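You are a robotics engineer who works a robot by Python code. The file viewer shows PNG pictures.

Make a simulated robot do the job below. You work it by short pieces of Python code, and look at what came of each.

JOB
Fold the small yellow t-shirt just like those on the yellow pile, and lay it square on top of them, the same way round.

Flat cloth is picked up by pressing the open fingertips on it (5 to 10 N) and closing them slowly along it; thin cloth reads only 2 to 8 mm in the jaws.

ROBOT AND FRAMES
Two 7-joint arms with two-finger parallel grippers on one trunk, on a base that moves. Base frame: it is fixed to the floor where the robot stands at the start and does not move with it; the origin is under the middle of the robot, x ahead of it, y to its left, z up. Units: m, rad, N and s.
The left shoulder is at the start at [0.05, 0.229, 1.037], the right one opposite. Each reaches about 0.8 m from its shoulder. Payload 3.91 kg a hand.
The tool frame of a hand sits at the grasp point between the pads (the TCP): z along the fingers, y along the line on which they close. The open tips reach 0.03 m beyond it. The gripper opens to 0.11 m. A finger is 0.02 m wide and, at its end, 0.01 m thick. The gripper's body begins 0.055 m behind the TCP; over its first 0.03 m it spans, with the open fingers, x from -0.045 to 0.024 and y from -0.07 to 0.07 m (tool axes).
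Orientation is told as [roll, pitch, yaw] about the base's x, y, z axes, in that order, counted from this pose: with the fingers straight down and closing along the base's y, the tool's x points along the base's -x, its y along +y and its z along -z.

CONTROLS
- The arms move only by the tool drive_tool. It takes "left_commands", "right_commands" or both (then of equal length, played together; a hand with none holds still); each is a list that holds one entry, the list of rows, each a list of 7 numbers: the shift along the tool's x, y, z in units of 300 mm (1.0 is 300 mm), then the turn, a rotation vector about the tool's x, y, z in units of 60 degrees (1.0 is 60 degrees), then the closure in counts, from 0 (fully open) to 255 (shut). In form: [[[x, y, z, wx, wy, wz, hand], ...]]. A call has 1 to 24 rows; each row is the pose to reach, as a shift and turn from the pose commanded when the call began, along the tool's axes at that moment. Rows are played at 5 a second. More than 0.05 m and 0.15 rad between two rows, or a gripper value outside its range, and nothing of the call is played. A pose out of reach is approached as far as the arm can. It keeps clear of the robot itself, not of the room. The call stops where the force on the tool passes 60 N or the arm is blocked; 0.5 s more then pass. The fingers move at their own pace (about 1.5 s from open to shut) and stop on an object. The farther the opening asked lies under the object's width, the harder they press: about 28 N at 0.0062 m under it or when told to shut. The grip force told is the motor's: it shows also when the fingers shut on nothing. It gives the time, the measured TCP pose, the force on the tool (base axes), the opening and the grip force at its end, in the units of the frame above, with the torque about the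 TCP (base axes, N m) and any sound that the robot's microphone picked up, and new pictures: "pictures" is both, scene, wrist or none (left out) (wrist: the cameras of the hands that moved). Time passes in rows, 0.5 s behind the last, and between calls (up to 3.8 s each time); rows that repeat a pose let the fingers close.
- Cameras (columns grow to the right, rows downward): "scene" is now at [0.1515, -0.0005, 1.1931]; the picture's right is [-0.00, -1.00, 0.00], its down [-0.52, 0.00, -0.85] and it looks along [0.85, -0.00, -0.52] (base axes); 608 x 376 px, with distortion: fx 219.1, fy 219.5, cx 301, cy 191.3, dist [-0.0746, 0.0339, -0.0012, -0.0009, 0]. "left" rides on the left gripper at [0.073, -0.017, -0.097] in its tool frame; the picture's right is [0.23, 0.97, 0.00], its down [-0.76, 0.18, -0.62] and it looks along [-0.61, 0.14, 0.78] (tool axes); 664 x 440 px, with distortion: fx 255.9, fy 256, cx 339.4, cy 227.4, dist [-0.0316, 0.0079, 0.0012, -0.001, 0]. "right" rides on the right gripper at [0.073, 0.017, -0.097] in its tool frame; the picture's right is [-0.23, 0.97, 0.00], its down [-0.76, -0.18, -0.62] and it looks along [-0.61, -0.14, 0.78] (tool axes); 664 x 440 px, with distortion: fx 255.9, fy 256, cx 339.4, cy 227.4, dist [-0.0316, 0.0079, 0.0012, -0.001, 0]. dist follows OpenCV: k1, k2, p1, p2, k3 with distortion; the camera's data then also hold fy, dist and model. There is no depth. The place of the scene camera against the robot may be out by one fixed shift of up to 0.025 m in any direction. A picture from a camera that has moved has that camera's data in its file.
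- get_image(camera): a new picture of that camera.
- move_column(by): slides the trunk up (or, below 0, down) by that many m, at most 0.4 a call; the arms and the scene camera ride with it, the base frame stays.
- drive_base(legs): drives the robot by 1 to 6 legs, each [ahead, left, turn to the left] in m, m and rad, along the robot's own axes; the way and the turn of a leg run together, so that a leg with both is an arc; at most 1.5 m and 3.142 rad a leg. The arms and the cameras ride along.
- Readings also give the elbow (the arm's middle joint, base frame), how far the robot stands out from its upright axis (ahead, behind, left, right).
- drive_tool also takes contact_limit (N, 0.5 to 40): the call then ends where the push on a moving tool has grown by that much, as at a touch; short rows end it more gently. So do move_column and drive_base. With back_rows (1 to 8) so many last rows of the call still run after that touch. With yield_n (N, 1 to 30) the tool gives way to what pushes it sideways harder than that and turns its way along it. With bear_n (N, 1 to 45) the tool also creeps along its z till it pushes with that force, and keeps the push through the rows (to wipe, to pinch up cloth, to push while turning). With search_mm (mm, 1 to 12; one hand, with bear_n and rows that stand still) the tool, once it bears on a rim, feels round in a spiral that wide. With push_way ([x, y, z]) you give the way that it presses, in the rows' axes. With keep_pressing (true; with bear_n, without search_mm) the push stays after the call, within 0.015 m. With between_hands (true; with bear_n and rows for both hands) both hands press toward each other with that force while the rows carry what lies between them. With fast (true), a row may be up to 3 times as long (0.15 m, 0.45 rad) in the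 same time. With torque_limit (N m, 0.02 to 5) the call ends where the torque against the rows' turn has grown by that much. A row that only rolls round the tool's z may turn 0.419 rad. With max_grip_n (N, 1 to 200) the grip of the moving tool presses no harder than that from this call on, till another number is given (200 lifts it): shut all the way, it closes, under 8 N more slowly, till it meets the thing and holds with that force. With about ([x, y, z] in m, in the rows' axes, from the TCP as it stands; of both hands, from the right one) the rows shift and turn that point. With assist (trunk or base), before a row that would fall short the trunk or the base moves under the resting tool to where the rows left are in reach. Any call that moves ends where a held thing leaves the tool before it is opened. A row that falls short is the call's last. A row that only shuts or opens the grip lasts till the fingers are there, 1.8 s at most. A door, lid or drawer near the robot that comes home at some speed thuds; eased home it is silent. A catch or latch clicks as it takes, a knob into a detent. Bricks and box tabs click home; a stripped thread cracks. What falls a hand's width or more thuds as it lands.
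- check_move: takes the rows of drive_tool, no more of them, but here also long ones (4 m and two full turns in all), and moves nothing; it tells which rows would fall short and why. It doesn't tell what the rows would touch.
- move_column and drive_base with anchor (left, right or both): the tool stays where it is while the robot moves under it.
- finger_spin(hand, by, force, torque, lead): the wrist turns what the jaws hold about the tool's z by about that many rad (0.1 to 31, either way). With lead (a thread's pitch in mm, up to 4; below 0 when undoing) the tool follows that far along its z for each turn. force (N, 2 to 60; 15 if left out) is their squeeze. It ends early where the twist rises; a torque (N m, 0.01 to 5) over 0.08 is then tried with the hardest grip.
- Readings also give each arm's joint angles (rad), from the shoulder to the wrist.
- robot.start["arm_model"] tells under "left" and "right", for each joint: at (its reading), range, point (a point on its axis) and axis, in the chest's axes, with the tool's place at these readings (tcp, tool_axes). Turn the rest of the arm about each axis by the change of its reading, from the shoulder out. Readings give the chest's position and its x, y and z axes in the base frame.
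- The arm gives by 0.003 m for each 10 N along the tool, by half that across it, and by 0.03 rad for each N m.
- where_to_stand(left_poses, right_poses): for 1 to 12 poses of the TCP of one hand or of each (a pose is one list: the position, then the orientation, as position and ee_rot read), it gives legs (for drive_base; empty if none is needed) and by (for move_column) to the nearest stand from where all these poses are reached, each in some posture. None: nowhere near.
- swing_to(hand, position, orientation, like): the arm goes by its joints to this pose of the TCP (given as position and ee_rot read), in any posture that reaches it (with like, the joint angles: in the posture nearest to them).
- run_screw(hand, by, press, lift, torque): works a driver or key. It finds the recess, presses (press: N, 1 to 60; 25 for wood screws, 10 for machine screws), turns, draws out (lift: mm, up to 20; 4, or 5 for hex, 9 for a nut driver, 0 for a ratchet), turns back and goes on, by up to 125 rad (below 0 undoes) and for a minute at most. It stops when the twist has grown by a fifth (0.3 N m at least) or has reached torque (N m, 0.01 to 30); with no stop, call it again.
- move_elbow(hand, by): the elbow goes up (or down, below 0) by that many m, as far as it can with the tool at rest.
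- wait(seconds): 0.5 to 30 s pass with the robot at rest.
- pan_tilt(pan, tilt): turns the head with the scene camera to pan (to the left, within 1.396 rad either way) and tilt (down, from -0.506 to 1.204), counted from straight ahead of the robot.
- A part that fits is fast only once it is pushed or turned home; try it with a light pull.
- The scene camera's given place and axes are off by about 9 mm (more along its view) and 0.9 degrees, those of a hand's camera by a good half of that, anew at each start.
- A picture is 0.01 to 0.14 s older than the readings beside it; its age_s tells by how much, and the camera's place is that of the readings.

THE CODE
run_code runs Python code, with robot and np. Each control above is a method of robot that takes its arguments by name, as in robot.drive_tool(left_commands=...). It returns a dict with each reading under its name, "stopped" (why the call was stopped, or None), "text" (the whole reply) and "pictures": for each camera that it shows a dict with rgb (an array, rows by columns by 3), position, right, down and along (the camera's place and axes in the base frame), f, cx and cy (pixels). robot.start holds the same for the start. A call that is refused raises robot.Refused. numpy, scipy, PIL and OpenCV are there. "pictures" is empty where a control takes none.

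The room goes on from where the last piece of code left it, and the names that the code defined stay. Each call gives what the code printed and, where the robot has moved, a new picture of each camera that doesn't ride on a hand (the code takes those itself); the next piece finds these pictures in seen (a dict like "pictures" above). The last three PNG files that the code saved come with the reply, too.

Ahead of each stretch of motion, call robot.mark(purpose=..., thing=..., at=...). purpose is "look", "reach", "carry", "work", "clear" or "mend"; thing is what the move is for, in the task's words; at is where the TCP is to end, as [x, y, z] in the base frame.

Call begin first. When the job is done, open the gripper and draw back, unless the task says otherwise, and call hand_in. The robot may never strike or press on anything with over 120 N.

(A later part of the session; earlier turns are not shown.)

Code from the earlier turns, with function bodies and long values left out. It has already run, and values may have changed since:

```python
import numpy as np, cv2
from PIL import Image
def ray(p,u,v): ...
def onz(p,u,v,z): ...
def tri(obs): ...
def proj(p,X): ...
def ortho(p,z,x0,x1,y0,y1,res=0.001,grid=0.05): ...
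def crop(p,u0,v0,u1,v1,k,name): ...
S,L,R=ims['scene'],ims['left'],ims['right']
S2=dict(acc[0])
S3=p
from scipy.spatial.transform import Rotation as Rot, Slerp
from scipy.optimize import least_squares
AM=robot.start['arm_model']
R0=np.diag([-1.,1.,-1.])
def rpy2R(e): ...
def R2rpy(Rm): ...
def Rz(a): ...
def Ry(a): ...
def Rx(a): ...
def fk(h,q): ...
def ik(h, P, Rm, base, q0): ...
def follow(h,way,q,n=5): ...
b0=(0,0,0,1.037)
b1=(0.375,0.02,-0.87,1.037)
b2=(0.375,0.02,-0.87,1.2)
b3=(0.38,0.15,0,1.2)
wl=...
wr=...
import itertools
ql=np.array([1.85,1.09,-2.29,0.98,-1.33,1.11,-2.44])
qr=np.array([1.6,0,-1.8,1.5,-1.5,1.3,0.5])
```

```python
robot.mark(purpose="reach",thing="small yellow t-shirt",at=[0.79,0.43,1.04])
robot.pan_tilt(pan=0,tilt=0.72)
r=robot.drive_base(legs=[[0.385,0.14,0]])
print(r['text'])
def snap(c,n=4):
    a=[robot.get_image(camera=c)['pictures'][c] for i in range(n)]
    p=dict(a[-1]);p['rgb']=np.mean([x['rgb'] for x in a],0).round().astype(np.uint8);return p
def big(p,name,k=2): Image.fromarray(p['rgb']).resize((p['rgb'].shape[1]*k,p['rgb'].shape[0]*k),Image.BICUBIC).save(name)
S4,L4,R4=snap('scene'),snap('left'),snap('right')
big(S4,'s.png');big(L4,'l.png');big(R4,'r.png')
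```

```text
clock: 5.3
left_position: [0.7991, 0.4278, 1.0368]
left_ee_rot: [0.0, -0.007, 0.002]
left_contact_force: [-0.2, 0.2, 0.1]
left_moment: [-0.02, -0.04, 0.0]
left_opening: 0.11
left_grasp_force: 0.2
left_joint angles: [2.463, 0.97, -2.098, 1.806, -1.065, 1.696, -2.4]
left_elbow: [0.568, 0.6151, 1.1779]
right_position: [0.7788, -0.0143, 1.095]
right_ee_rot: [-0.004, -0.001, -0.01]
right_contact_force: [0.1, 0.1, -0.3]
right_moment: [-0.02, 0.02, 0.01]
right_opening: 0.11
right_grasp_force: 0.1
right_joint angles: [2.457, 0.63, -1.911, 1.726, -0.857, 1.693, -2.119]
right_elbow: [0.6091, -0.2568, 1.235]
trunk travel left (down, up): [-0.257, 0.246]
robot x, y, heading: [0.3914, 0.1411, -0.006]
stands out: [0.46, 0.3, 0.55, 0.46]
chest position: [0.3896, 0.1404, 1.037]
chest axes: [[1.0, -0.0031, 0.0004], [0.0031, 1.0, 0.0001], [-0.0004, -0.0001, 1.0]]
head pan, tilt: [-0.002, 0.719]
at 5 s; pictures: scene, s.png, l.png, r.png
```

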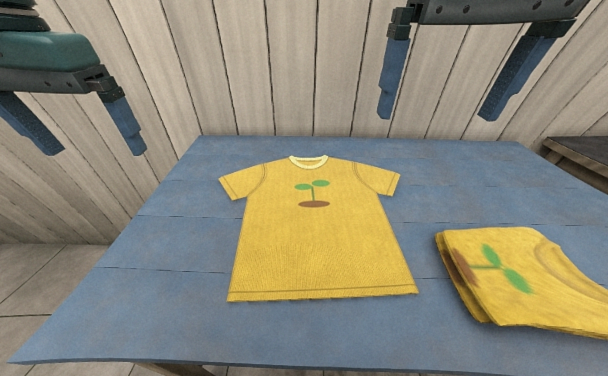

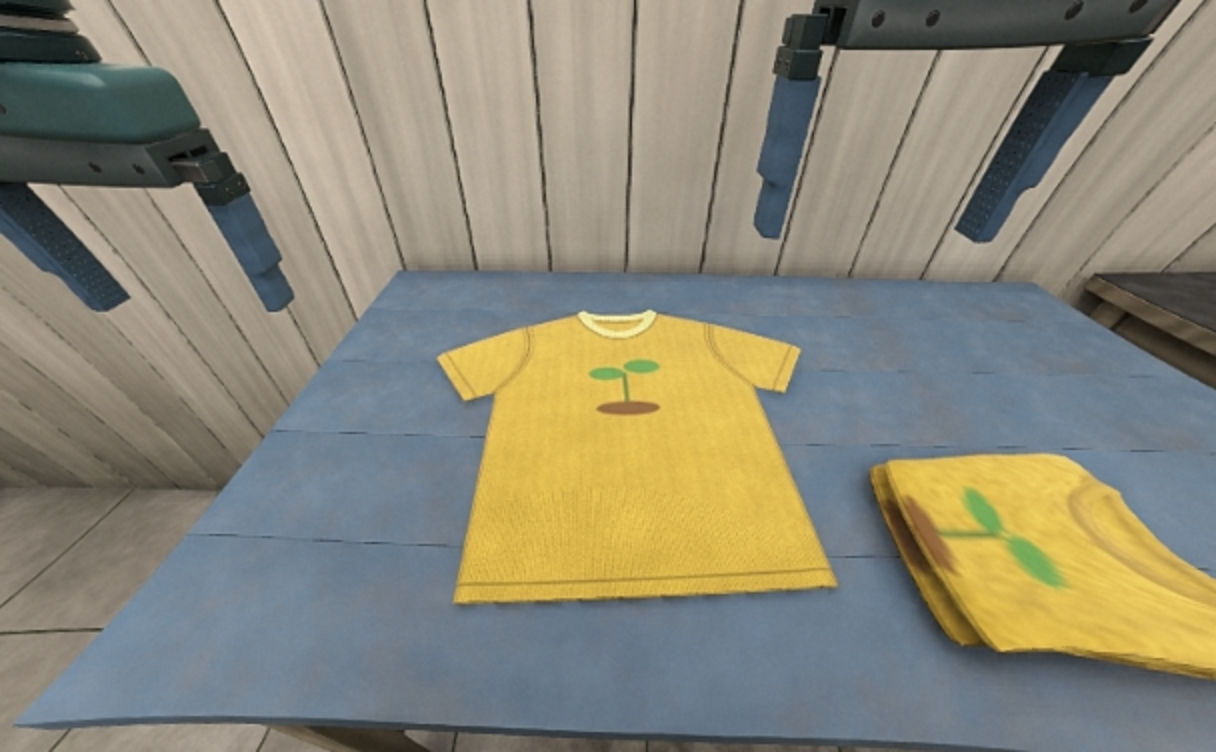

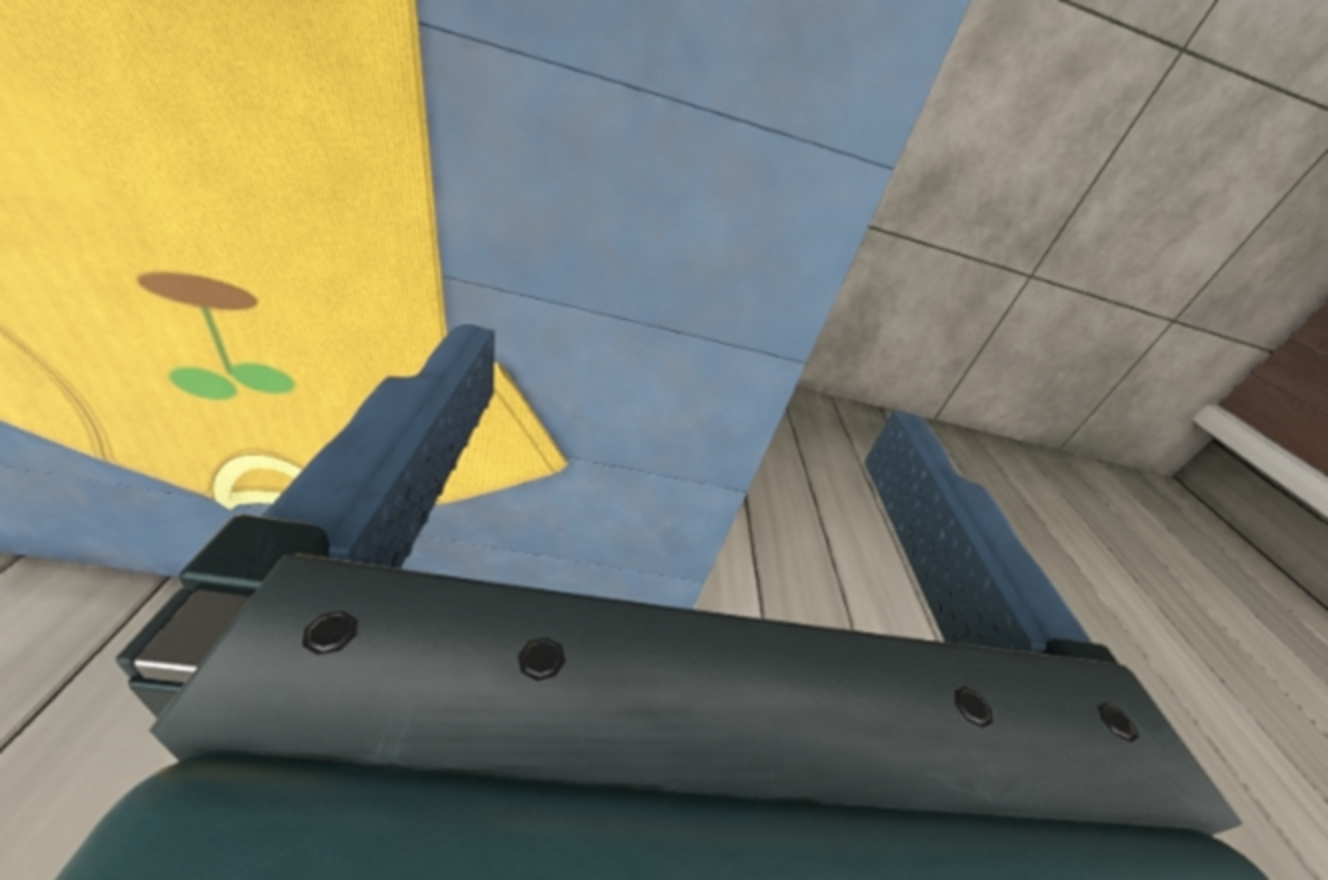

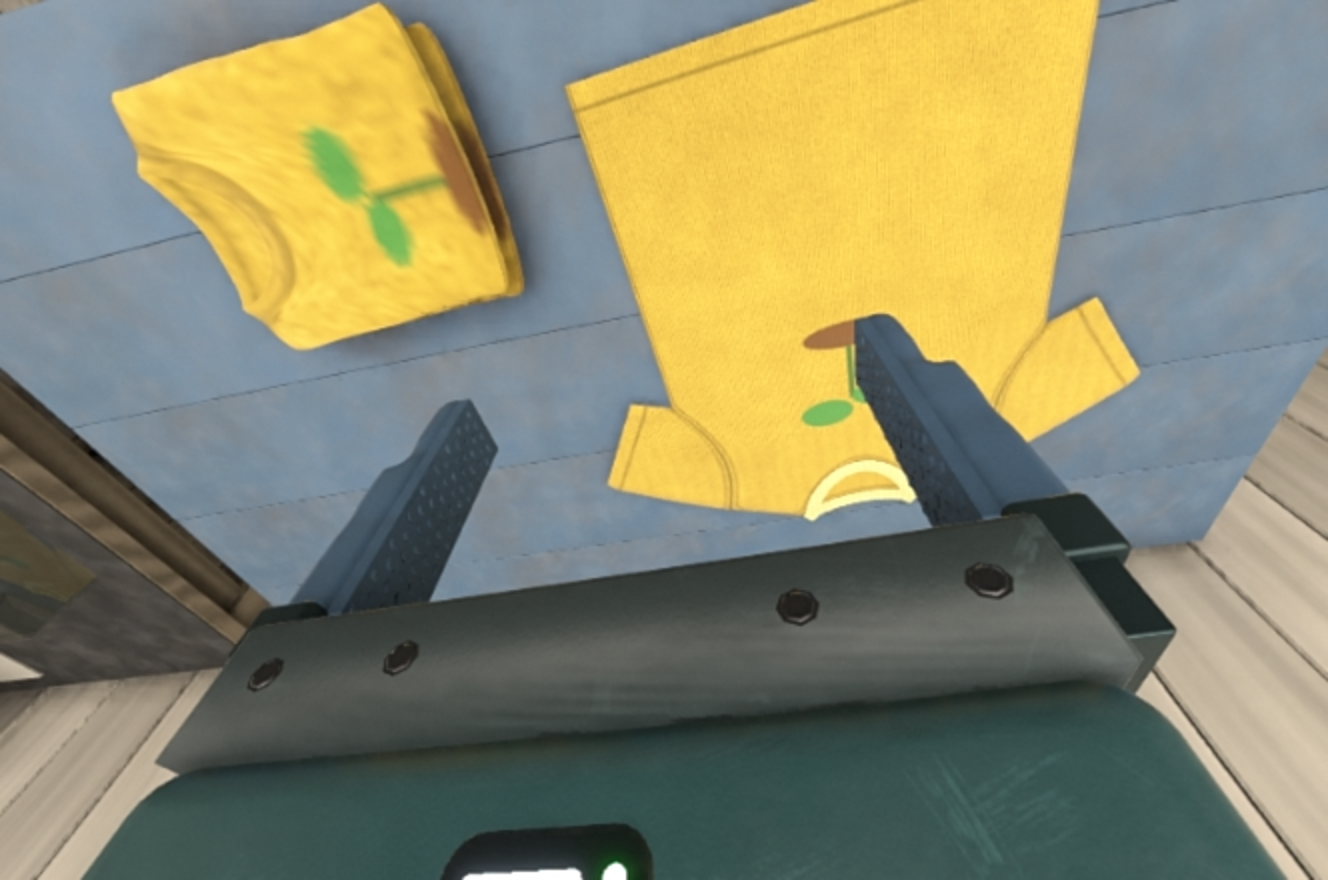

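```python
def k2(u,v,k=2,u0=0,v0=0): return ((u+.5)/k-.5+u0,(v+.5)/k-.5+v0)
V={'S0':('scene',S2),'L0':('left',L),'R0':('right',R),'S3':('scene',S3),'S4':('scene',S4),'L4':('left',L4),'R4':('right',R4)}
c10=lambda u,v:k2(u,v,10,205,145); c14=lambda u,v:k2(u,v,14,330,170); cl=lambda u,v:k2(u,v,5,0,170); cr=lambda u,v:k2(u,v,4,250,190)
O={'hemL':{'S4':k2(455,603),'S0':c10(87,675),'L0':cl(1492,437),'R0':cr(1310,75),'S3':k2(403,111)},
'hemR':{'S4':k2(837,586),'R4':k2(566,86),'S0':c10(1175,658),'L0':cl(553,315),'R0':cr(636,206),'S3':k2(654,104)},
'slLt':{'S4':k2(438,357),'R4':k2(1140,373),'L4':k2(567,465),'S0':c10(105,208)},
'slLb':{'S4':k2(465,401),'R4':k2(1098,297),'S0':c10(175,302)},
'slRt':{'S4':k2(800,348),'R4':k2(609,485),'S0':c10(1295,186)},
'slRb':{'S4':k2(784,393),'R4':k2(631,404),'S0':c10(1205,283)},
'brown':{'S4':k2(628,408),'L4':k2(197,290),'S0':c10(681,314),'S3':k2(533,21)},
'leafL':{'S4':k2(606,374),'L4':k2(262,378),'S0':c10(635,241)},
'leafR':{'S4':k2(641,367),'L4':k2(203,383),'R4':k2(827,413),'S0':c10(753,226)},
'tFL':{'S4':k2(399,271),'R4':k2(1203,540)},
'tNL':{'S4':k2(15,724),'S3':k2(167,151)},
'pN':{'S4':k2(1035,562),'R4':k2(331,165),'S0':c14(625,430),'R0':cr(351,301)},
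'pF':{'S4':k2(983,511),'R4':k2(390,231),'S0':c14(515,312),'L0':cl(75,418)}}
def fixcam(p,c):
    A=np.array([p['right'],p['down'],p['along']]).T
    q=dict(p);q['position']=np.array(p['position'])+A@c[:3];A2=A@cv2.Rodrigues(np.array(c[3:6],float))[0]
    q['right'],q['down'],q['along']=A2.T;return q
names=list(O);cams=['scene','left','right']
X0=np.array([tri([(V[v][1],*O[n][v]) for v in O[n]])[0] for n in names])
flat=[i for i,n in enumerate(names) if n not in('pN','pF','tFL','tNL')]
def res(x):
    C={c:x[6*i:6*i+6] for i,c in enumerate(cams)};X=x[19:].reshape(-1,3);e=[]
    for i,n in enumerate(names):
        for v,uv in O[n].items(): e+=list((proj(fixcam(V[v][1],C[V[v][0]]),X[i])[0]-uv)/0.6)
    for c,sp,sr in (('scene',0.01,0.012),('left',0.004,0.007),('right',0.004,0.007)): e+=list(C[c][:3]/sp)+list(C[c][3:]/sr)
    e+=list((X[flat,2]-x[18])/0.001)
    return np.array(e)
s=least_squares(res,np.r_[np.zeros(18),0.77,X0.ravel()])
CAL={c:s.x[6*i:6*i+6] for i,c in enumerate(cams)};print(CAL,s.x[18],np.sqrt(np.mean(s.fun**2)))
for n,X,Xa in zip(names,s.x[19:].reshape(-1,3),X0):print(n,np.round(X,4),np.round(Xa,3))
zc=s.x[18];zp=s.x[19:].reshape(-1,3)[-2:,2].mean()
Image.fromarray(ortho(fixcam(S4,CAL['scene']),zc,0.55,1.3,-0.5,0.6)).save('s.png')
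Image.fromarray(ortho(fixcam(R4,CAL['right']),zp,0.6,0.95,-0.45,-0.05,res=0.0004)).save('r.png')
```

```text
{'scene': array([ 6.88000437e-06, -1.39492320e-03,  6.64203407e-03, -7.82727616e-03,
       -2.46806996e-03, -2.47546369e-03]), 'left': array([-0.00554616, -0.00491388,  0.00066247,  0.00388026, -0.00860472,
        0.00920121]), 'right': array([ 0.00433894, -0.00202765, -0.01078384,  0.00151183,  0.00483419,
       -0.00640478])} 0.7900068871123372 0.5500033275973151
hemL [0.6847 0.2646 0.7895] [0.696 0.269 0.784]
hemR [ 0.6974 -0.0663  0.7894] [ 0.705 -0.07   0.787]
slLt [1.0183 0.3715 0.7902] [1.036 0.377 0.782]
slLb [0.9305 0.3131 0.7902] [0.94  0.312 0.787]
slRt [ 1.039  -0.1475  0.7902] [ 1.031 -0.148  0.802]
slRb [ 0.9453 -0.0954  0.7899] [ 0.945 -0.1    0.796]
brown [0.9172 0.1089 0.7904] [0.927 0.109 0.792]
leafL [0.9824 0.1344 0.7904] [0.995 0.136 0.788]
leafR [0.9979 0.0862 0.7898] [1.012 0.084 0.785]
tFL [1.2906 0.5264 0.7863] [1.334 0.544 0.765]
tNL [0.6105 0.5493 0.7851] [0.608 0.543 0.796]
pN [ 0.7007 -0.2246  0.8229] [ 0.703 -0.23   0.821]
pF [ 0.747  -0.2098  0.8251] [ 0.752 -0.211  0.826]
at 5 s; pictures: s.png, r.png
```

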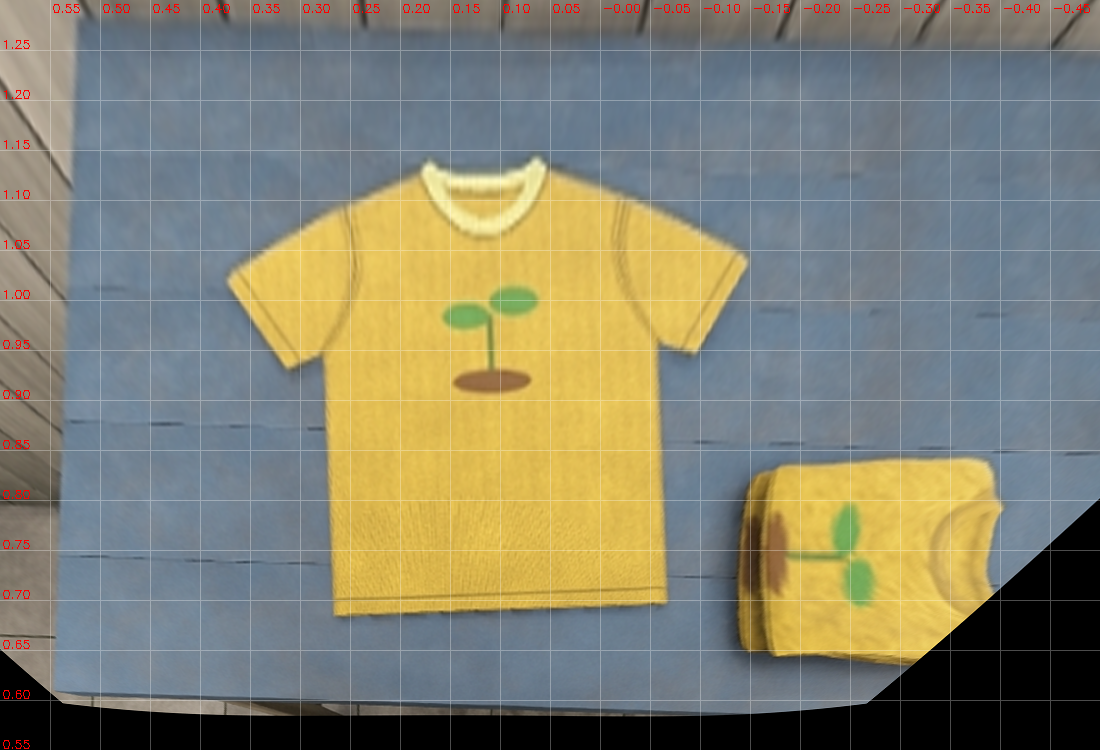

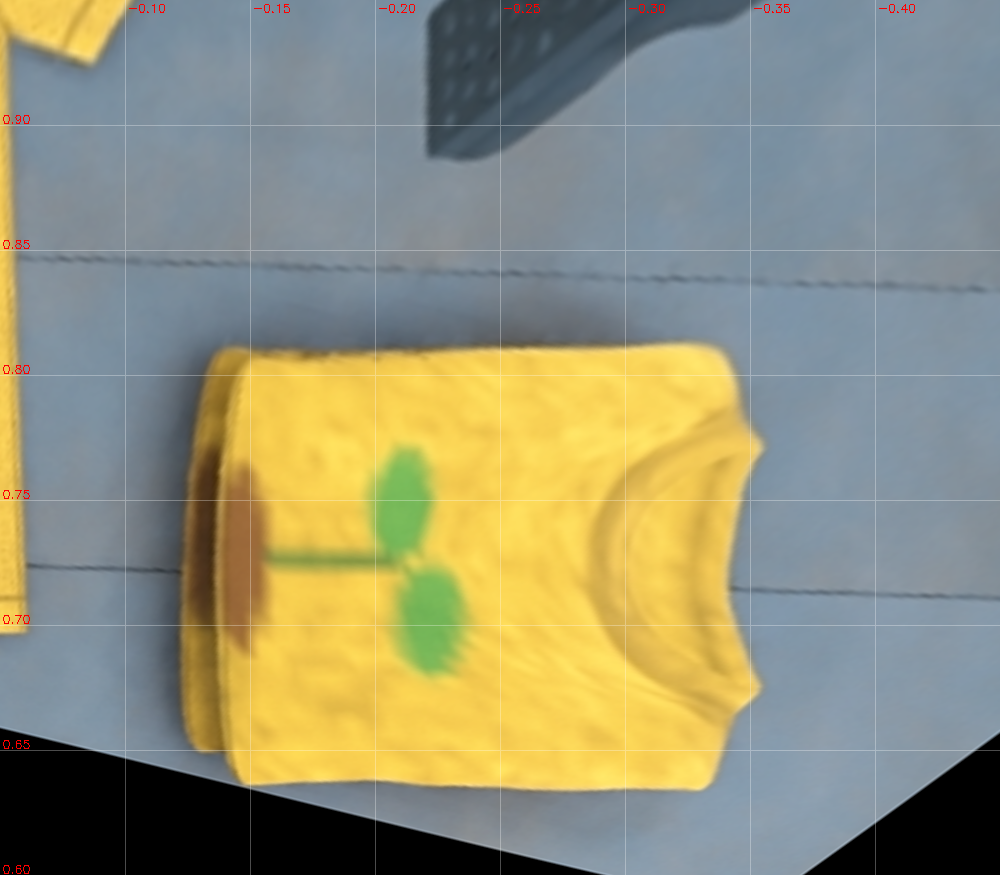

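```python
for yr in (3.14,-3.0,0.0):
  for pit in (0,-0.2):
    print(yr,pit,robot.where_to_stand(left_poses=[[1.10,0.025,0.82,0,pit,0.04]],right_poses=[[0.7125,0.01,0.82,0,0,yr]])['text'].replace('\n',' '))
for x in (1.06,1.10,1.14): print(x,robot.where_to_stand(left_poses=[[x,0.025,0.82,0,0,0.04]])['text'].replace('\n',' '))
for bx,by,ya in itertools.product([0.38],[0.10,0.14,0.18],[-0.6,-0.7,-0.8,-0.9]):
    b=(bx,by,ya,1.037)
    q,ep,er,el=ik('left',[1.097,0.025,0.815],R0,b,ql)
    q2,ep2,er2,el2=ik('right',[0.7125,0.01,0.815],Rz(3.18)@R0,b,qr)
    print(b,round(ep,4),np.round(q,2),np.round(el,2),'| R',round(ep2,4),np.round(q2,2),np.round(el2,2))
```

```text
3.14 0 legs: [[0.0, -0.15, 0.0], [0.0, 0.0, -0.524]] by: 0.0
3.14 -0.2 legs: [[0.0, -0.15, 0.0], [0.0, 0.0, -0.524]] by: 0.0
-3.0 0 legs: [[0.0, -0.15, 0.0], [0.0, 0.0, -0.524]] by: 0.0
-3.0 -0.2 legs: [[0.0, -0.15, 0.0], [0.0, 0.0, -0.524]] by: 0.0
0.0 0 legs: [[0.0, -0.15, 0.0], [0.0, 0.0, -0.524]] by: 0.0
0.0 -0.2 legs: [[0.0, -0.15, 0.0], [0.0, 0.0, -0.524]] by: 0.0
1.06 legs: [[0.0, 0.0, -1.047]] by: 0.0
1.1 legs: [[0.0, 0.0, -1.571]] by: 0.0
1.14 legs: [[0.0, 0.0, -1.571]] by: 0.0
(0.38, 0.1, -0.6, 1.037) 0.0 [ 1.66  0.44 -2.11  0.58 -1.1   1.38 -2.47] [0.85 0.2  1.05] | R 0.0 [ 1.69 -0.1  -1.77  1.66 -1.47  1.35  1.1 ] [ 0.57 -0.25  1.07]
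(0.38, 0.1, -0.7, 1.037) 0.0 [ 1.74  0.66 -2.16  0.82 -1.13  1.32 -2.38] [0.87 0.22 1.07] | R 0.0 [ 1.68 -0.2  -1.76  1.58 -1.46  1.36  1.02] [ 0.55 -0.24  1.07]
(0.38, 0.1, -0.8, 1.037) 0.0 [ 1.82  0.85 -2.22  0.99 -1.17  1.29 -2.31] [0.89 0.23 1.08] | R 0.0 [ 1.67 -0.31 -1.75  1.49 -1.46  1.37  0.94] [ 0.53 -0.22  1.06]
(0.38, 0.1, -0.9, 1.037) 0.0 [ 1.91  1.04 -2.27  1.12 -1.23  1.29 -2.27] [0.9  0.24 1.08] | R 0.0064 [ 1.43 -0.35 -1.57  1.46 -1.71  1.57  0.87] [ 0.5  -0.22  1.  ]
(0.38, 0.14, -0.6, 1.037) 0.0009 [ 1.56  0.21 -2.06  0.17 -1.09  1.47 -2.6 ] [0.83 0.17 1.02] | R 0.0 [ 1.69  0.01 -1.79  1.71 -1.48  1.34  1.04] [ 0.56 -0.24  1.07]
(0.38, 0.14, -0.7, 1.037) 0.0 [ 1.68  0.52 -2.12  0.64 -1.11  1.36 -2.4 ] [0.87 0.21 1.06] | R 0.0 [ 1.68 -0.1  -1.77  1.62 -1.47  1.36  0.96] [ 0.54 -0.23  1.07]
(0.38, 0.14, -0.8, 1.037) 0.0 [ 1.77  0.73 -2.18  0.86 -1.14  1.32 -2.31] [0.89 0.23 1.07] | R 0.0 [ 1.67 -0.21 -1.76  1.53 -1.46  1.37  0.88] [ 0.52 -0.21  1.06]
(0.38, 0.14, -0.9, 1.037) 0.0 [ 1.85  0.92 -2.24  1.02 -1.18  1.29 -2.26] [0.9  0.24 1.08] | R 0.0 [ 1.66 -0.31 -1.75  1.44 -1.46  1.38  0.8 ] [ 0.5  -0.2   1.06]
(0.38, 0.18, -0.6, 1.037) 0.0109 [ 1.55  0.14 -2.02  0.13 -1.13  1.44 -2.56] [0.82 0.19 1.02] | R 0.0 [ 1.7   0.12 -1.8   1.74 -1.48  1.34  0.96] [ 0.54 -0.22  1.07]
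(0.38, 0.18, -0.7, 1.037) 0.0002 [ 1.59  0.31 -2.07  0.28 -1.09  1.45 -2.5 ] [0.85 0.19 1.03] | R 0.0 [ 1.68  0.   -1.78  1.64 -1.47  1.35  0.88] [ 0.52 -0.21  1.07]
(0.38, 0.18, -0.8, 1.037) 0.0 [ 1.7   0.59 -2.14  0.67 -1.11  1.35 -2.34] [0.88 0.22 1.06] | R 0.0 [ 1.67 -0.11 -1.77  1.55 -1.46  1.37  0.8 ] [ 0.5  -0.2   1.06]
(0.38, 0.18, -0.9, 1.037) 0.0 [ 1.78  0.8  -2.2   0.88 -1.14  1.31 -2.27] [0.9  0.24 1.07] | R 0.0 [ 1.66 -0.22 -1.75  1.46 -1.46  1.38  0.72] [ 0.49 -0.18  1.06]
at 5 s; pictures: scene
```

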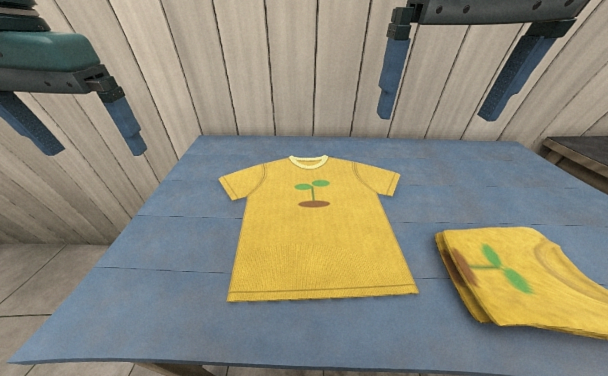

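```python
from scipy.interpolate import PchipInterpolator
ST={}
def upd(r):
    for k,v in r.items():
        if k not in('pictures','text'): ST[k]=v
    return r
def cur(h): return np.array(ST[h+'_position'],float),rpy2R(ST[h+'_ee_rot'])
def cnt(o): return float(np.clip(round(255*(1-o/0.11)),0,255))
GR={'left':0.11,'right':0.11}
def torows(h,poses):
    P0,Ra=cur(h)
    return [[*map(float,Ra.T@(np.array(P)-P0)/0.3),*map(float,Rot.from_matrix(Ra.T@Rm).as_rotvec()/(np.pi/3)),cnt(o)] for P,Rm,o in poses]
def curve(h,way,ts=None):
    P0,Ra=cur(h);W=[(P0,Ra,GR[h])]+[(np.array(P,float),Rm,o) for P,Rm,o in way]
    if ts is None:
        d=[max(np.linalg.norm(b[0]-a[0])/0.05,Rot.from_matrix(a[1].T@b[1]).magnitude()/0.15,0.3) for a,b in zip(W[:-1],W[1:])]
        ts=np.r_[0,np.cumsum(d)]/sum(d)
    fp=PchipInterpolator(ts,np.array([w[0] for w in W]));sl=Slerp(ts,Rot.from_matrix([w[1] for w in W]))
    return lambda s:(fp(s),sl(min(max(s,0),1)).as_matrix(),float(np.interp(s,ts,[w[2] for w in W])))
def ease(n,e=0.5):
    u=np.arange(1,n+1)/n;return np.clip((1-e)*u+e*(3*u*u-2*u**3),0,1)
def plan(left=None,right=None,n=None,ts=None,e=0.4,step=0.046):
    C={h:curve(h,w,ts) for h,w in(('left',left),('right',right)) if w}
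    for m in ([n] if n else range(2,80)):
        ok=True;out={}
        for h,c in C.items():
            ps=[c(s) for s in np.r_[0,ease(m,e)]]
            for a,b in zip(ps[:-1],ps[1:]):
                if np.linalg.norm(a[0]-b[0])>step or Rot.from_matrix(a[1].T@b[1]).magnitude()>0.146: ok=False
            out[h]=ps[1:]
        if ok: return out
    raise Exception('too fast')
def brief(r):
    print('t',r.get('clock'),'stopped:',r.get('stopped'))
    for h in('left','right'):
        print(' ',h,r[h+'_position'],r[h+'_ee_rot'],'F',r[h+'_contact_force'],'open',r[h+'_opening'],r[h+'_grasp_force'],'q',r[h+'_joint angles'])
    known=('clock','left_','right_','trunk','robot x','stands','chest','head')
    ex=[l for l in r['text'].split('\n') if not l.startswith(known)]
    print('  chest',r['chest position'],r['robot x, y, heading'],ex)
def chk(pl):
    k=max(1,int(np.ceil(len(next(iter(pl.values())))/24)))
    r=robot.check_move(**{h+'_commands':[torows(h,ps[::-1][::k][::-1])] for h,ps in pl.items()});print(len(next(iter(pl.values()))),'rows:',r['text']);return r
def run(pl,**kw):
    N=len(next(iter(pl.values())));k=int(np.ceil(N/24));b=np.linspace(0,N,k+1).round().astype(int)
    for i,j in zip(b[:-1],b[1:]):
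        r=upd(robot.drive_tool(**{h+'_commands':[torows(h,ps[i:j])] for h,ps in pl.items()},**kw))
        for h,ps in pl.items(): GR[h]=ps[j-1][2]
        if r['stopped']: break
    brief(r);return r
robot.mark(purpose="reach",thing="small yellow t-shirt",at=[1.097,0.025,0.82])
upd(robot.drive_base(legs=[[0,0,-0.70]]))
r=upd(robot.pan_tilt(pan=0.5,tilt=0.72));brief(r)
A0=0.038
RL=Rz(A0)@R0;RR=Rz(A0+np.pi)@R0
pl=plan(left=[([1.03,0.05,0.95],Rz(-0.15)@R0,0.075),([1.097,0.025,0.86],RL,0.06)],
        right=[([0.68,-0.11,1.0],Rz(-2.0)@R0,0.08),([0.7125,0.01,0.86],RR,0.06)],ts=[0,0.55,1],e=0.25)
chk(pl)
```

```text
t 8.9 stopped: None
  left [0.8888, 0.1018, 1.0366] [-0.001, -0.007, -0.688] F [0.5, -0.1, -0.1] open 0.11 0.1 q [2.463, 0.97, -2.098, 1.806, -1.066, 1.696, -2.4]
  right [0.5919, -0.2264, 1.0946] [-0.003, -0.002, -0.7] F [-0.3, 0.0, -0.2] open 0.11 0.0 q [2.457, 0.63, -1.911, 1.726, -0.857, 1.693, -2.119]
  chest [0.3899, 0.1404, 1.0369] [0.3906, 0.1433, -0.691] []
19 rows: every row is in reach
at 9 s; pictures: scene
```

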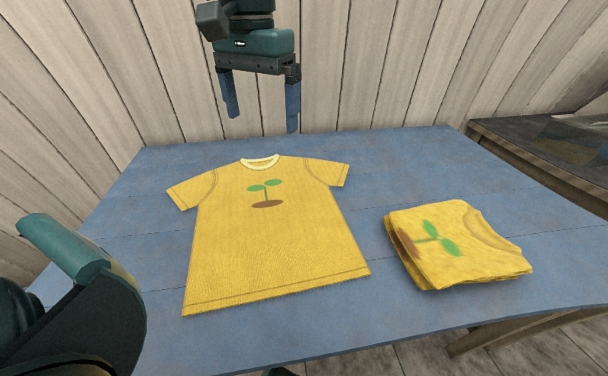

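```python
S5=snap('scene')
r=run(pl)
def cal(c,n=2): return fixcam(snap(c,n),CAL[c])
def mk(p,pts,name,k=2):
    im=np.array(Image.fromarray(p['rgb']).resize((p['rgb'].shape[1]*k,p['rgb'].shape[0]*k),Image.BICUBIC))
    for X in pts:
        u,v=(proj(p,np.array(X,float))[0]+.5)*k-.5
        if abs(u)<5000 and abs(v)<5000: cv2.drawMarker(im,(int(round(u)),int(round(v))),(255,0,0),cv2.MARKER_CROSS,12,1)
    Image.fromarray(im).save(name)
def tips(h,z=None):
    P,Rm=cur(h);o=ST[h+'_opening'];out=[]
    for sy in(-1,1):
        for sx in(-1,1):
            X=P+Rm@np.array([0.01*sx,sy*o/2,0.03])
            if z is not None: X=X.copy();X[2]=z
            out.append(X)
    return out
L6,R6,S6=cal('left'),cal('right'),cal('scene')
mk(L6,tips('left')+tips('left',zc),'l.png');mk(R6,tips('right')+tips('right',zc),'r.png');mk(S6,tips('left')+tips('right'),'s.png')
```

```text
t 13.2 stopped: None
  left [1.0967, 0.0253, 0.8595] [0.0, 0.005, 0.04] F [-0.1, 0.0, 0.0] open 0.061 0.1 q [1.782, 0.545, -2.119, 0.728, -1.117, 1.431, -2.311]
  right [0.7125, 0.01, 0.8594] [0.002, -0.004, -3.103] F [-0.1, -0.2, -0.2] open 0.0616 0.0 q [2.349, -0.298, -2.201, 1.676, -0.641, 0.864, 0.609]
  chest [0.3897, 0.1402, 1.0364] [0.3906, 0.1433, -0.691] ["left joints allow a turn about the tool's z of: [0.698, -5.411]", "right joints allow a turn about the tool's z of: [0.349, -3.84]"]
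at 13 s; pictures: scene, l.png, r.png, s.png
```

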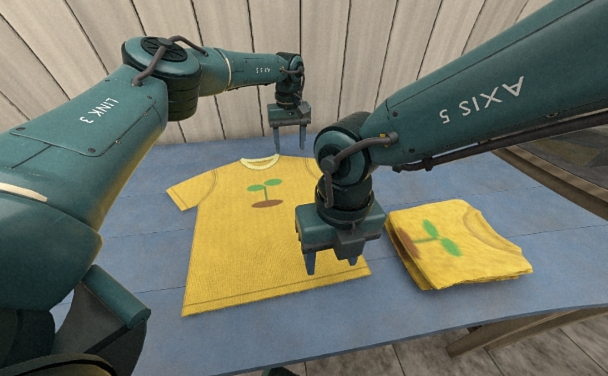

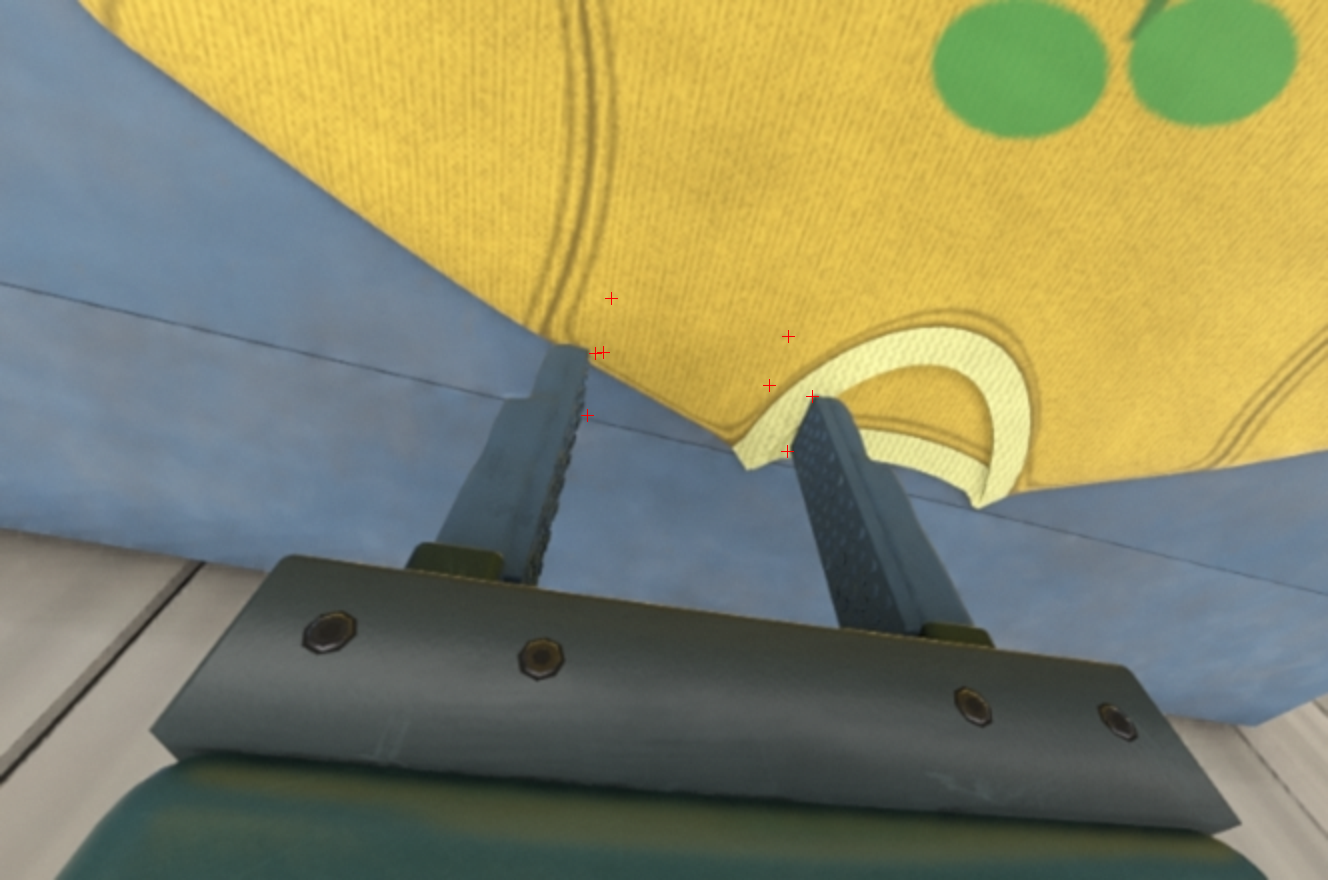

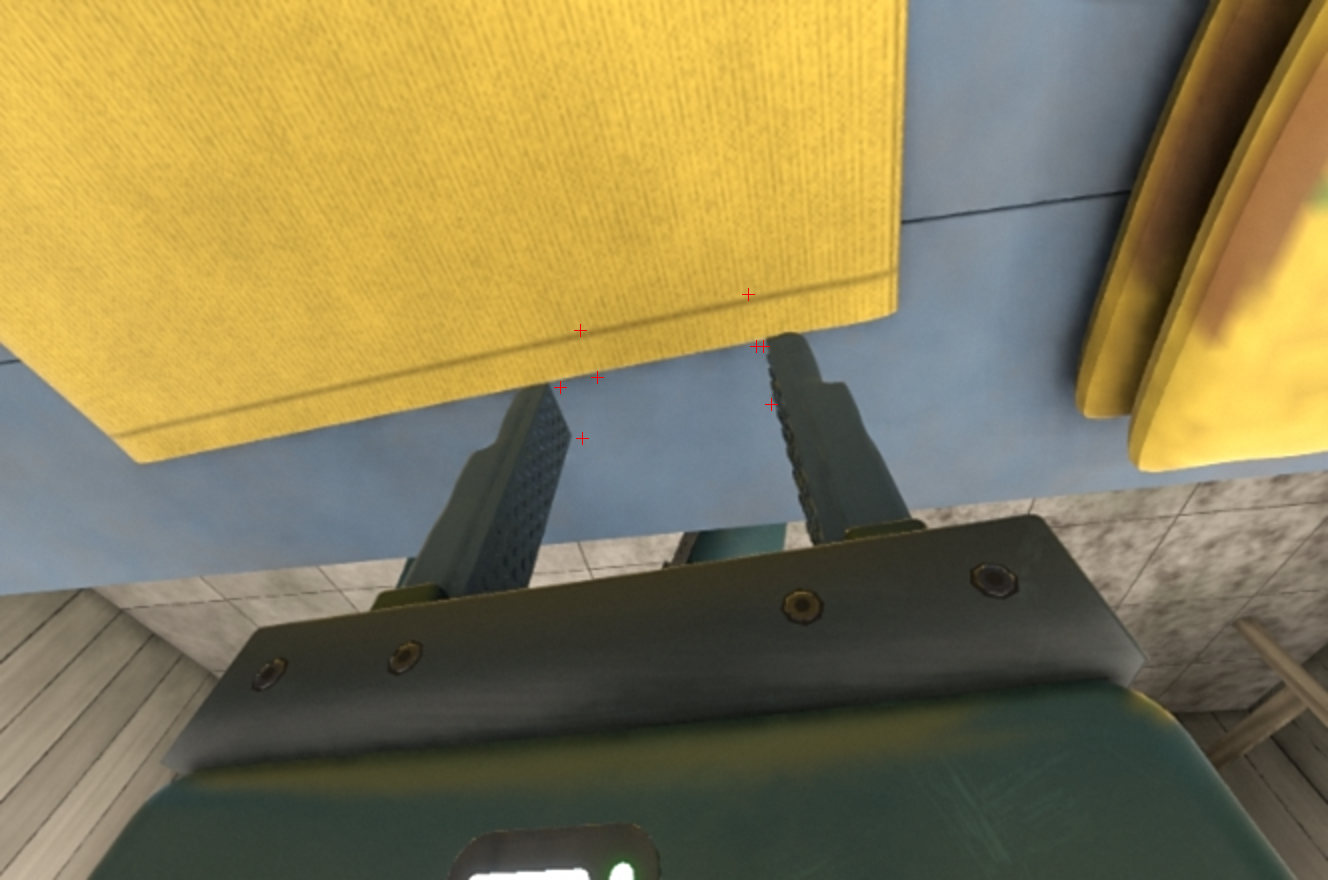

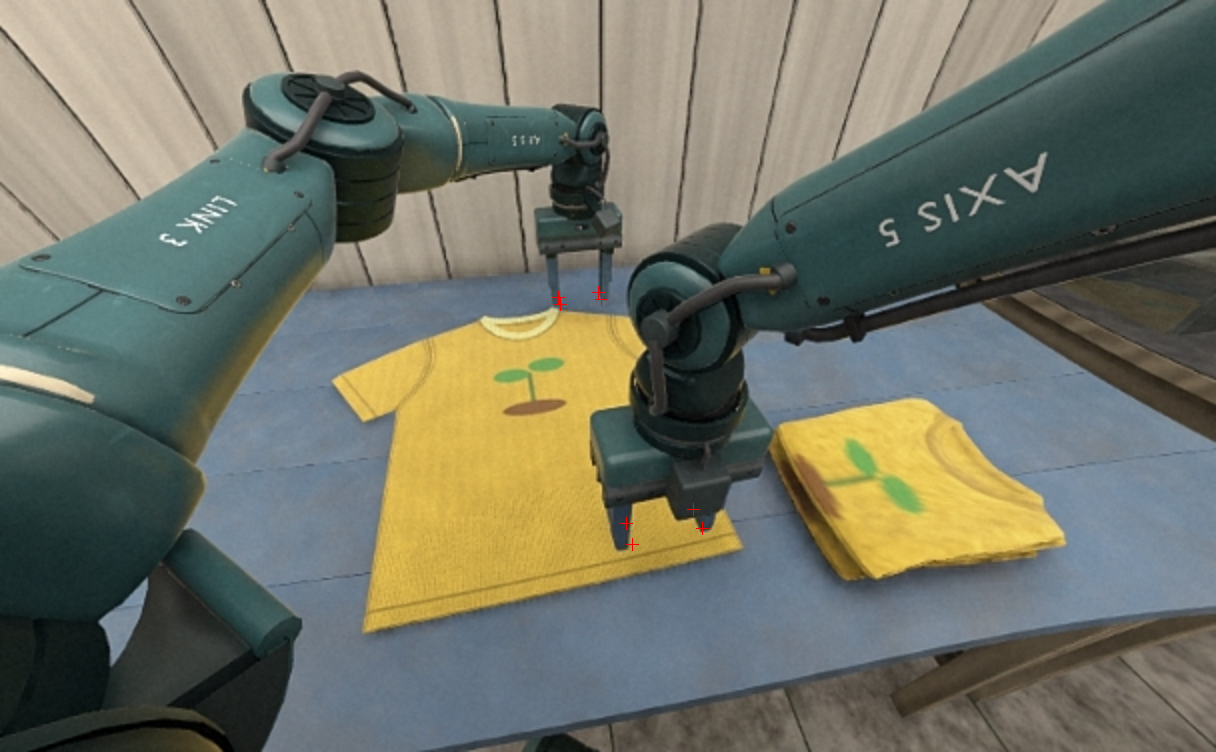

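```python
L6r,R6r,S6r=snap('left',2),snap('right',2),snap('scene',4)
V.update({'L6':('left',L6r),'R6':('right',R6r),'S6':('scene',S6r)})
O['leafR']['L6']=k2(1019,69);O['leafL']['L6']=k2(1213,58);O['hemL']['R6']=k2(141,463);O['hemR']['R6']=k2(896,313)
O['hemL']['S6']=k2(363,633);O['hemR']['S6']=k2(743,548);O['slLt']['S6']=k2(332,380);O['slLb']['S6']=k2(363,422);O['brown']['S6']=k2(535,407)
O['leafL']['S6']=k2(511,376);O['leafR']['S6']=k2(546,365);O['pN']['S6']=k2(901,494);O['pF']['S6']=k2(861,458)
O['colR']={'L6':k2(747,470),'R4':k2(810,520),'S4':k2(652,310)}
O['colL']={'L6':k2(978,508),'S4':k2(582,311)}
FT=[]
for h,v,uvs in(('left','L6',[(589,350),(578,410),(816,396),(791,450)]),('right','R6',[(549,384),(570,434),(767,338),(777,398)])):
    T=tips(h);pr=proj(V[v][1],np.array(T))
    print(np.round(pr*2))
    for uv in uvs:
        uv=np.array(k2(*uv));i=np.argmin(np.linalg.norm(pr-uv,axis=1));FT.append((v,T[i],uv))
names=list(O);X0=np.array([tri([(V[v][1],*O[n][v]) for v in O[n]])[0] for n in names])
flat=[i for i,n in enumerate(names) if n not in('pN','pF','tFL','tNL')]
vs=list(V)
def res(x):
    C={c:x[6*i:6*i+6] for i,c in enumerate(cams)};D=x[19:19+6*len(vs)].reshape(-1,6);X=x[19+6*len(vs):].reshape(-1,3);e=[]
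    PV={v:fixcam(V[v][1],C[V[v][0]]+D[i]) for i,v in enumerate(vs)}
    for i,n in enumerate(names):
        for v,uv in O[n].items(): e+=list((proj(PV[v],X[i])[0]-uv)/0.6)
    for v,T,uv in FT: e+=list((proj(fixcam(V[v][1],C[V[v][0]]),T)[0]-uv)/2)
    for c,sp,sr in (('scene',0.008,0.012),('left',0.003,0.007),('right',0.003,0.007)): e+=list(C[c][:3]/sp)+list(C[c][3:]/sr)
    for i,v in enumerate(vs):
        k=0.3 if V[v][0]=='scene' else 1
        e+=list(D[i,:3]/(0.002*k))+list(D[i,3:]/(0.004*k))
    e+=list((X[flat,2]-x[18])/0.001)
    return np.array(e)
s=least_squares(res,np.r_[np.zeros(18),0.79,np.zeros(6*len(vs)),X0.ravel()])
CAL={c:s.x[6*i:6*i+6] for i,c in enumerate(cams)};print({c:np.round(v,4) for c,v in CAL.items()},s.x[18],np.sqrt(np.mean(s.fun**2)))
LM=dict(zip(names,s.x[19+6*len(vs):].reshape(-1,3)))
for n in names:print(n,np.round(LM[n],4))
zc=s.x[18];zp=(LM['pN'][2]+LM['pF'][2])/2
Image.fromarray(ortho(fixcam(L6r,CAL['left']),zc,0.95,1.2,-0.15,0.25,res=0.0004,grid=0.025)).save('l.png')
Image.fromarray(ortho(fixcam(R6r,CAL['right']),zc,0.6,0.85,-0.2,0.3,res=0.0004,grid=0.025)).save('r.png')
Image.fromarray(ortho(fixcam(R4,CAL['right']),zp,0.6,0.95,-0.45,-0.05,res=0.0004)).save('p.png')
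```

```text
[[564. 394.]
 [571. 332.]
 [764. 433.]
 [787. 378.]]
[[592. 430.]
 [568. 374.]
 [794. 391.]
 [787. 328.]]
{'scene': array([ 0.0009,  0.0004,  0.0123, -0.0072, -0.0025, -0.0038]), 'left': array([-0.0052, -0.0044,  0.0053,  0.0063, -0.0072,  0.0083]), 'right': array([ 0.0049, -0.0018, -0.003 , -0.001 ,  0.004 , -0.0091])} 0.7839368210736071 0.5379671052145857
hemL [0.6884 0.2647 0.7832]
hemR [ 0.7014 -0.0676  0.7838]
slLt [1.023  0.3722 0.7841]
slLb [0.935  0.3133 0.7841]
slRt [ 1.0451 -0.1489  0.7841]
slRb [ 0.9508 -0.0965  0.7839]
brown [0.9219 0.108  0.7844]
leafL [0.987  0.1336 0.7841]
leafR [1.0025 0.0859 0.784 ]
tFL [1.2961 0.5278 0.7802]
tNL [0.6138 0.5503 0.7785]
pN [ 0.7049 -0.2252  0.8183]
pF [ 0.7513 -0.2114  0.8196]
colR [1.1491 0.0607 0.7842]
colL [1.1447 0.1703 0.7834]
at 13 s; pictures: l.png, r.png, p.png
```

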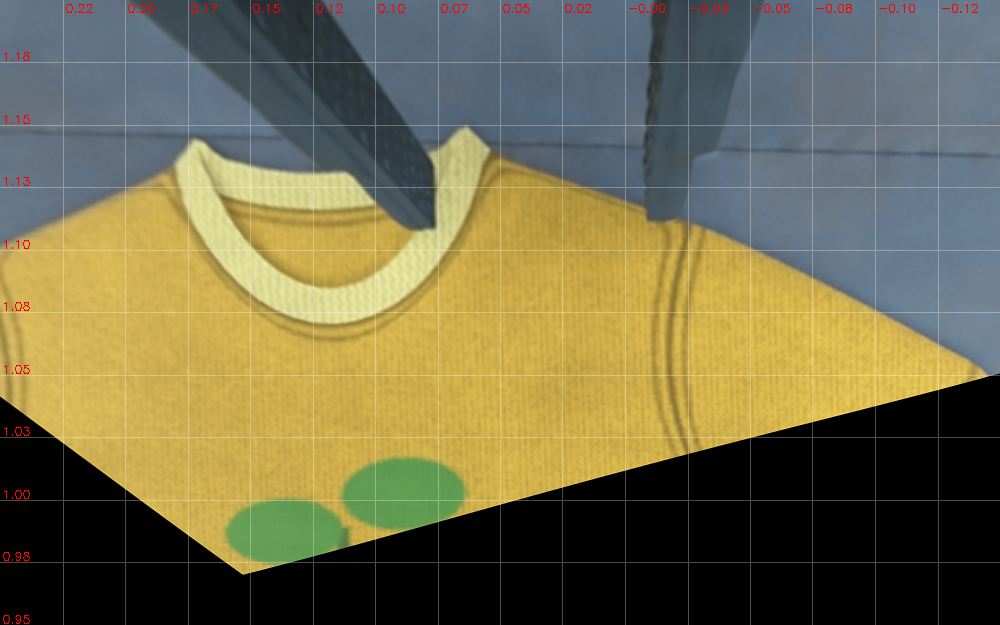

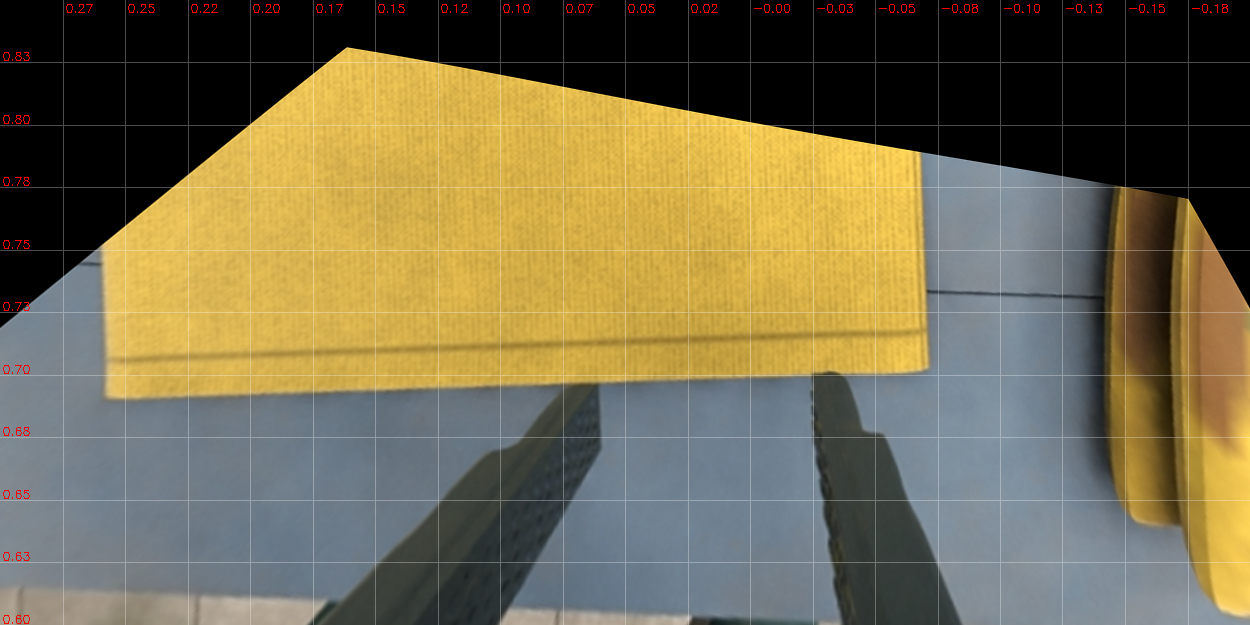

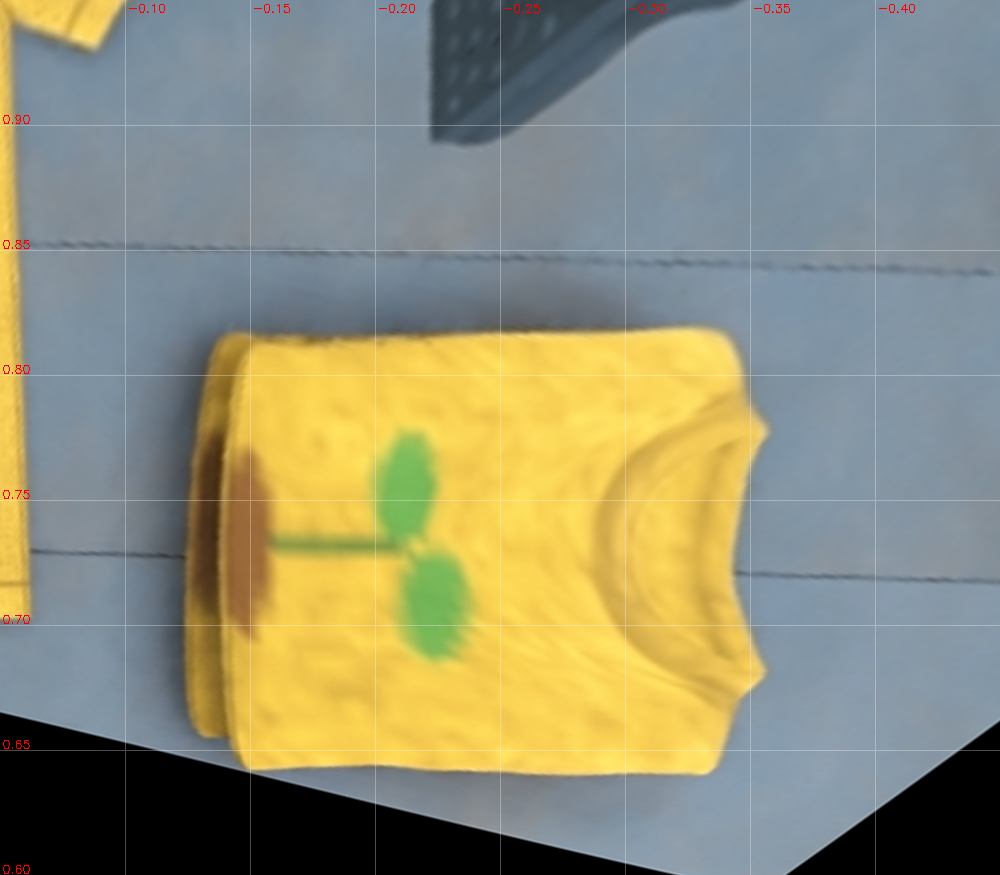

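```python
pl=plan(left=[([1.101,0.027,0.821],RL,0.06)],right=[([0.720,0.008,0.821],RR,0.06)],n=4,e=0.6)
run(pl)
def still(o,n): return [[0,0,0,0,0,0,cnt(o)] for i in range(n)]
r=upd(robot.drive_tool(left_commands=[still(0.06,5)],right_commands=[still(0.06,5)],bear_n=7));brief(r)
```

```text
t 14.9 stopped: None
  left [1.1022, 0.0275, 0.8215] [0.002, -0.006, 0.04] F [-0.3, 0.2, -0.1] open 0.0599 0.0 q [1.71, 0.538, -2.122, 0.7, -1.124, 1.363, -2.327]
  right [0.7204, 0.0082, 0.8217] [-0.005, 0.007, -3.1] F [0.0, 0.0, 0.2] open 0.0616 0.0 q [2.206, -0.298, -2.208, 1.648, -0.81, 0.84, 0.7]
  chest [0.3898, 0.1403, 1.0364] [0.3906, 0.1433, -0.691] ["left joints allow a turn about the tool's z of: [0.698, -5.411]", "right joints allow a turn about the tool's z of: [0.349, -3.84]"]
t 16.3 stopped: None
  left [1.1018, 0.0274, 0.8188] [-0.002, -0.007, 0.04] F [-0.1, 1.3, 7.2] open 0.0599 0.0 q [1.702, 0.536, -2.119, 0.696, -1.126, 1.356, -2.33]
  right [0.7203, 0.0081, 0.8147] [0.005, 0.005, -3.102] F [-1.1, -1.1, 7.1] open 0.0589 1.1 q [2.194, -0.316, -2.222, 1.639, -0.817, 0.834, 0.707]
  chest [0.389, 0.1406, 1.0363] [0.3906, 0.1433, -0.691] ["left joints allow a turn about the tool's z of: [0.698, -5.411]", "right joints allow a turn about the tool's z of: [0.175, -3.84]"]
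at 16 s; pictures: scene
```

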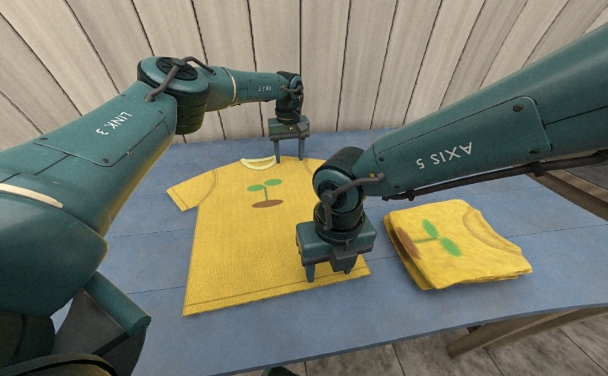

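```python
def closing(o,n=10): return [[0,0,0,0,0,0,cnt(x)] for x in list(np.linspace(o,0,n+1)[1:])+[0,0]]
r=upd(robot.drive_tool(left_commands=[closing(0.06)],right_commands=[closing(0.06)],bear_n=7));brief(r)
GR['left']=GR['right']=0
big(snap('left',1),'l.png');big(snap('right',1),'r.png');big(snap('scene',2),'s.png')
```

```text
t 25.2 stopped: None
  left [1.1016, 0.027, 0.819] [-0.002, -0.004, 0.037] F [0.1, 1.2, 6.4] open 0.0052 4.7 q [1.7, 0.536, -2.112, 0.691, -1.126, 1.361, -2.335]
  right [0.7207, 0.0086, 0.8147] [-0.002, 0.009, -3.105] F [-0.8, -0.1, 6.9] open 0.0043 28.2 q [2.192, -0.311, -2.222, 1.641, -0.82, 0.827, 0.71]
  chest [0.389, 0.1406, 1.0362] [0.3906, 0.1433, -0.691] ["left joints allow a turn about the tool's z of: [0.698, -5.411]", "right joints allow a turn about the tool's z of: [0.175, -3.84]"]
at 25 s; pictures: scene, l.png, r.png, s.png
```

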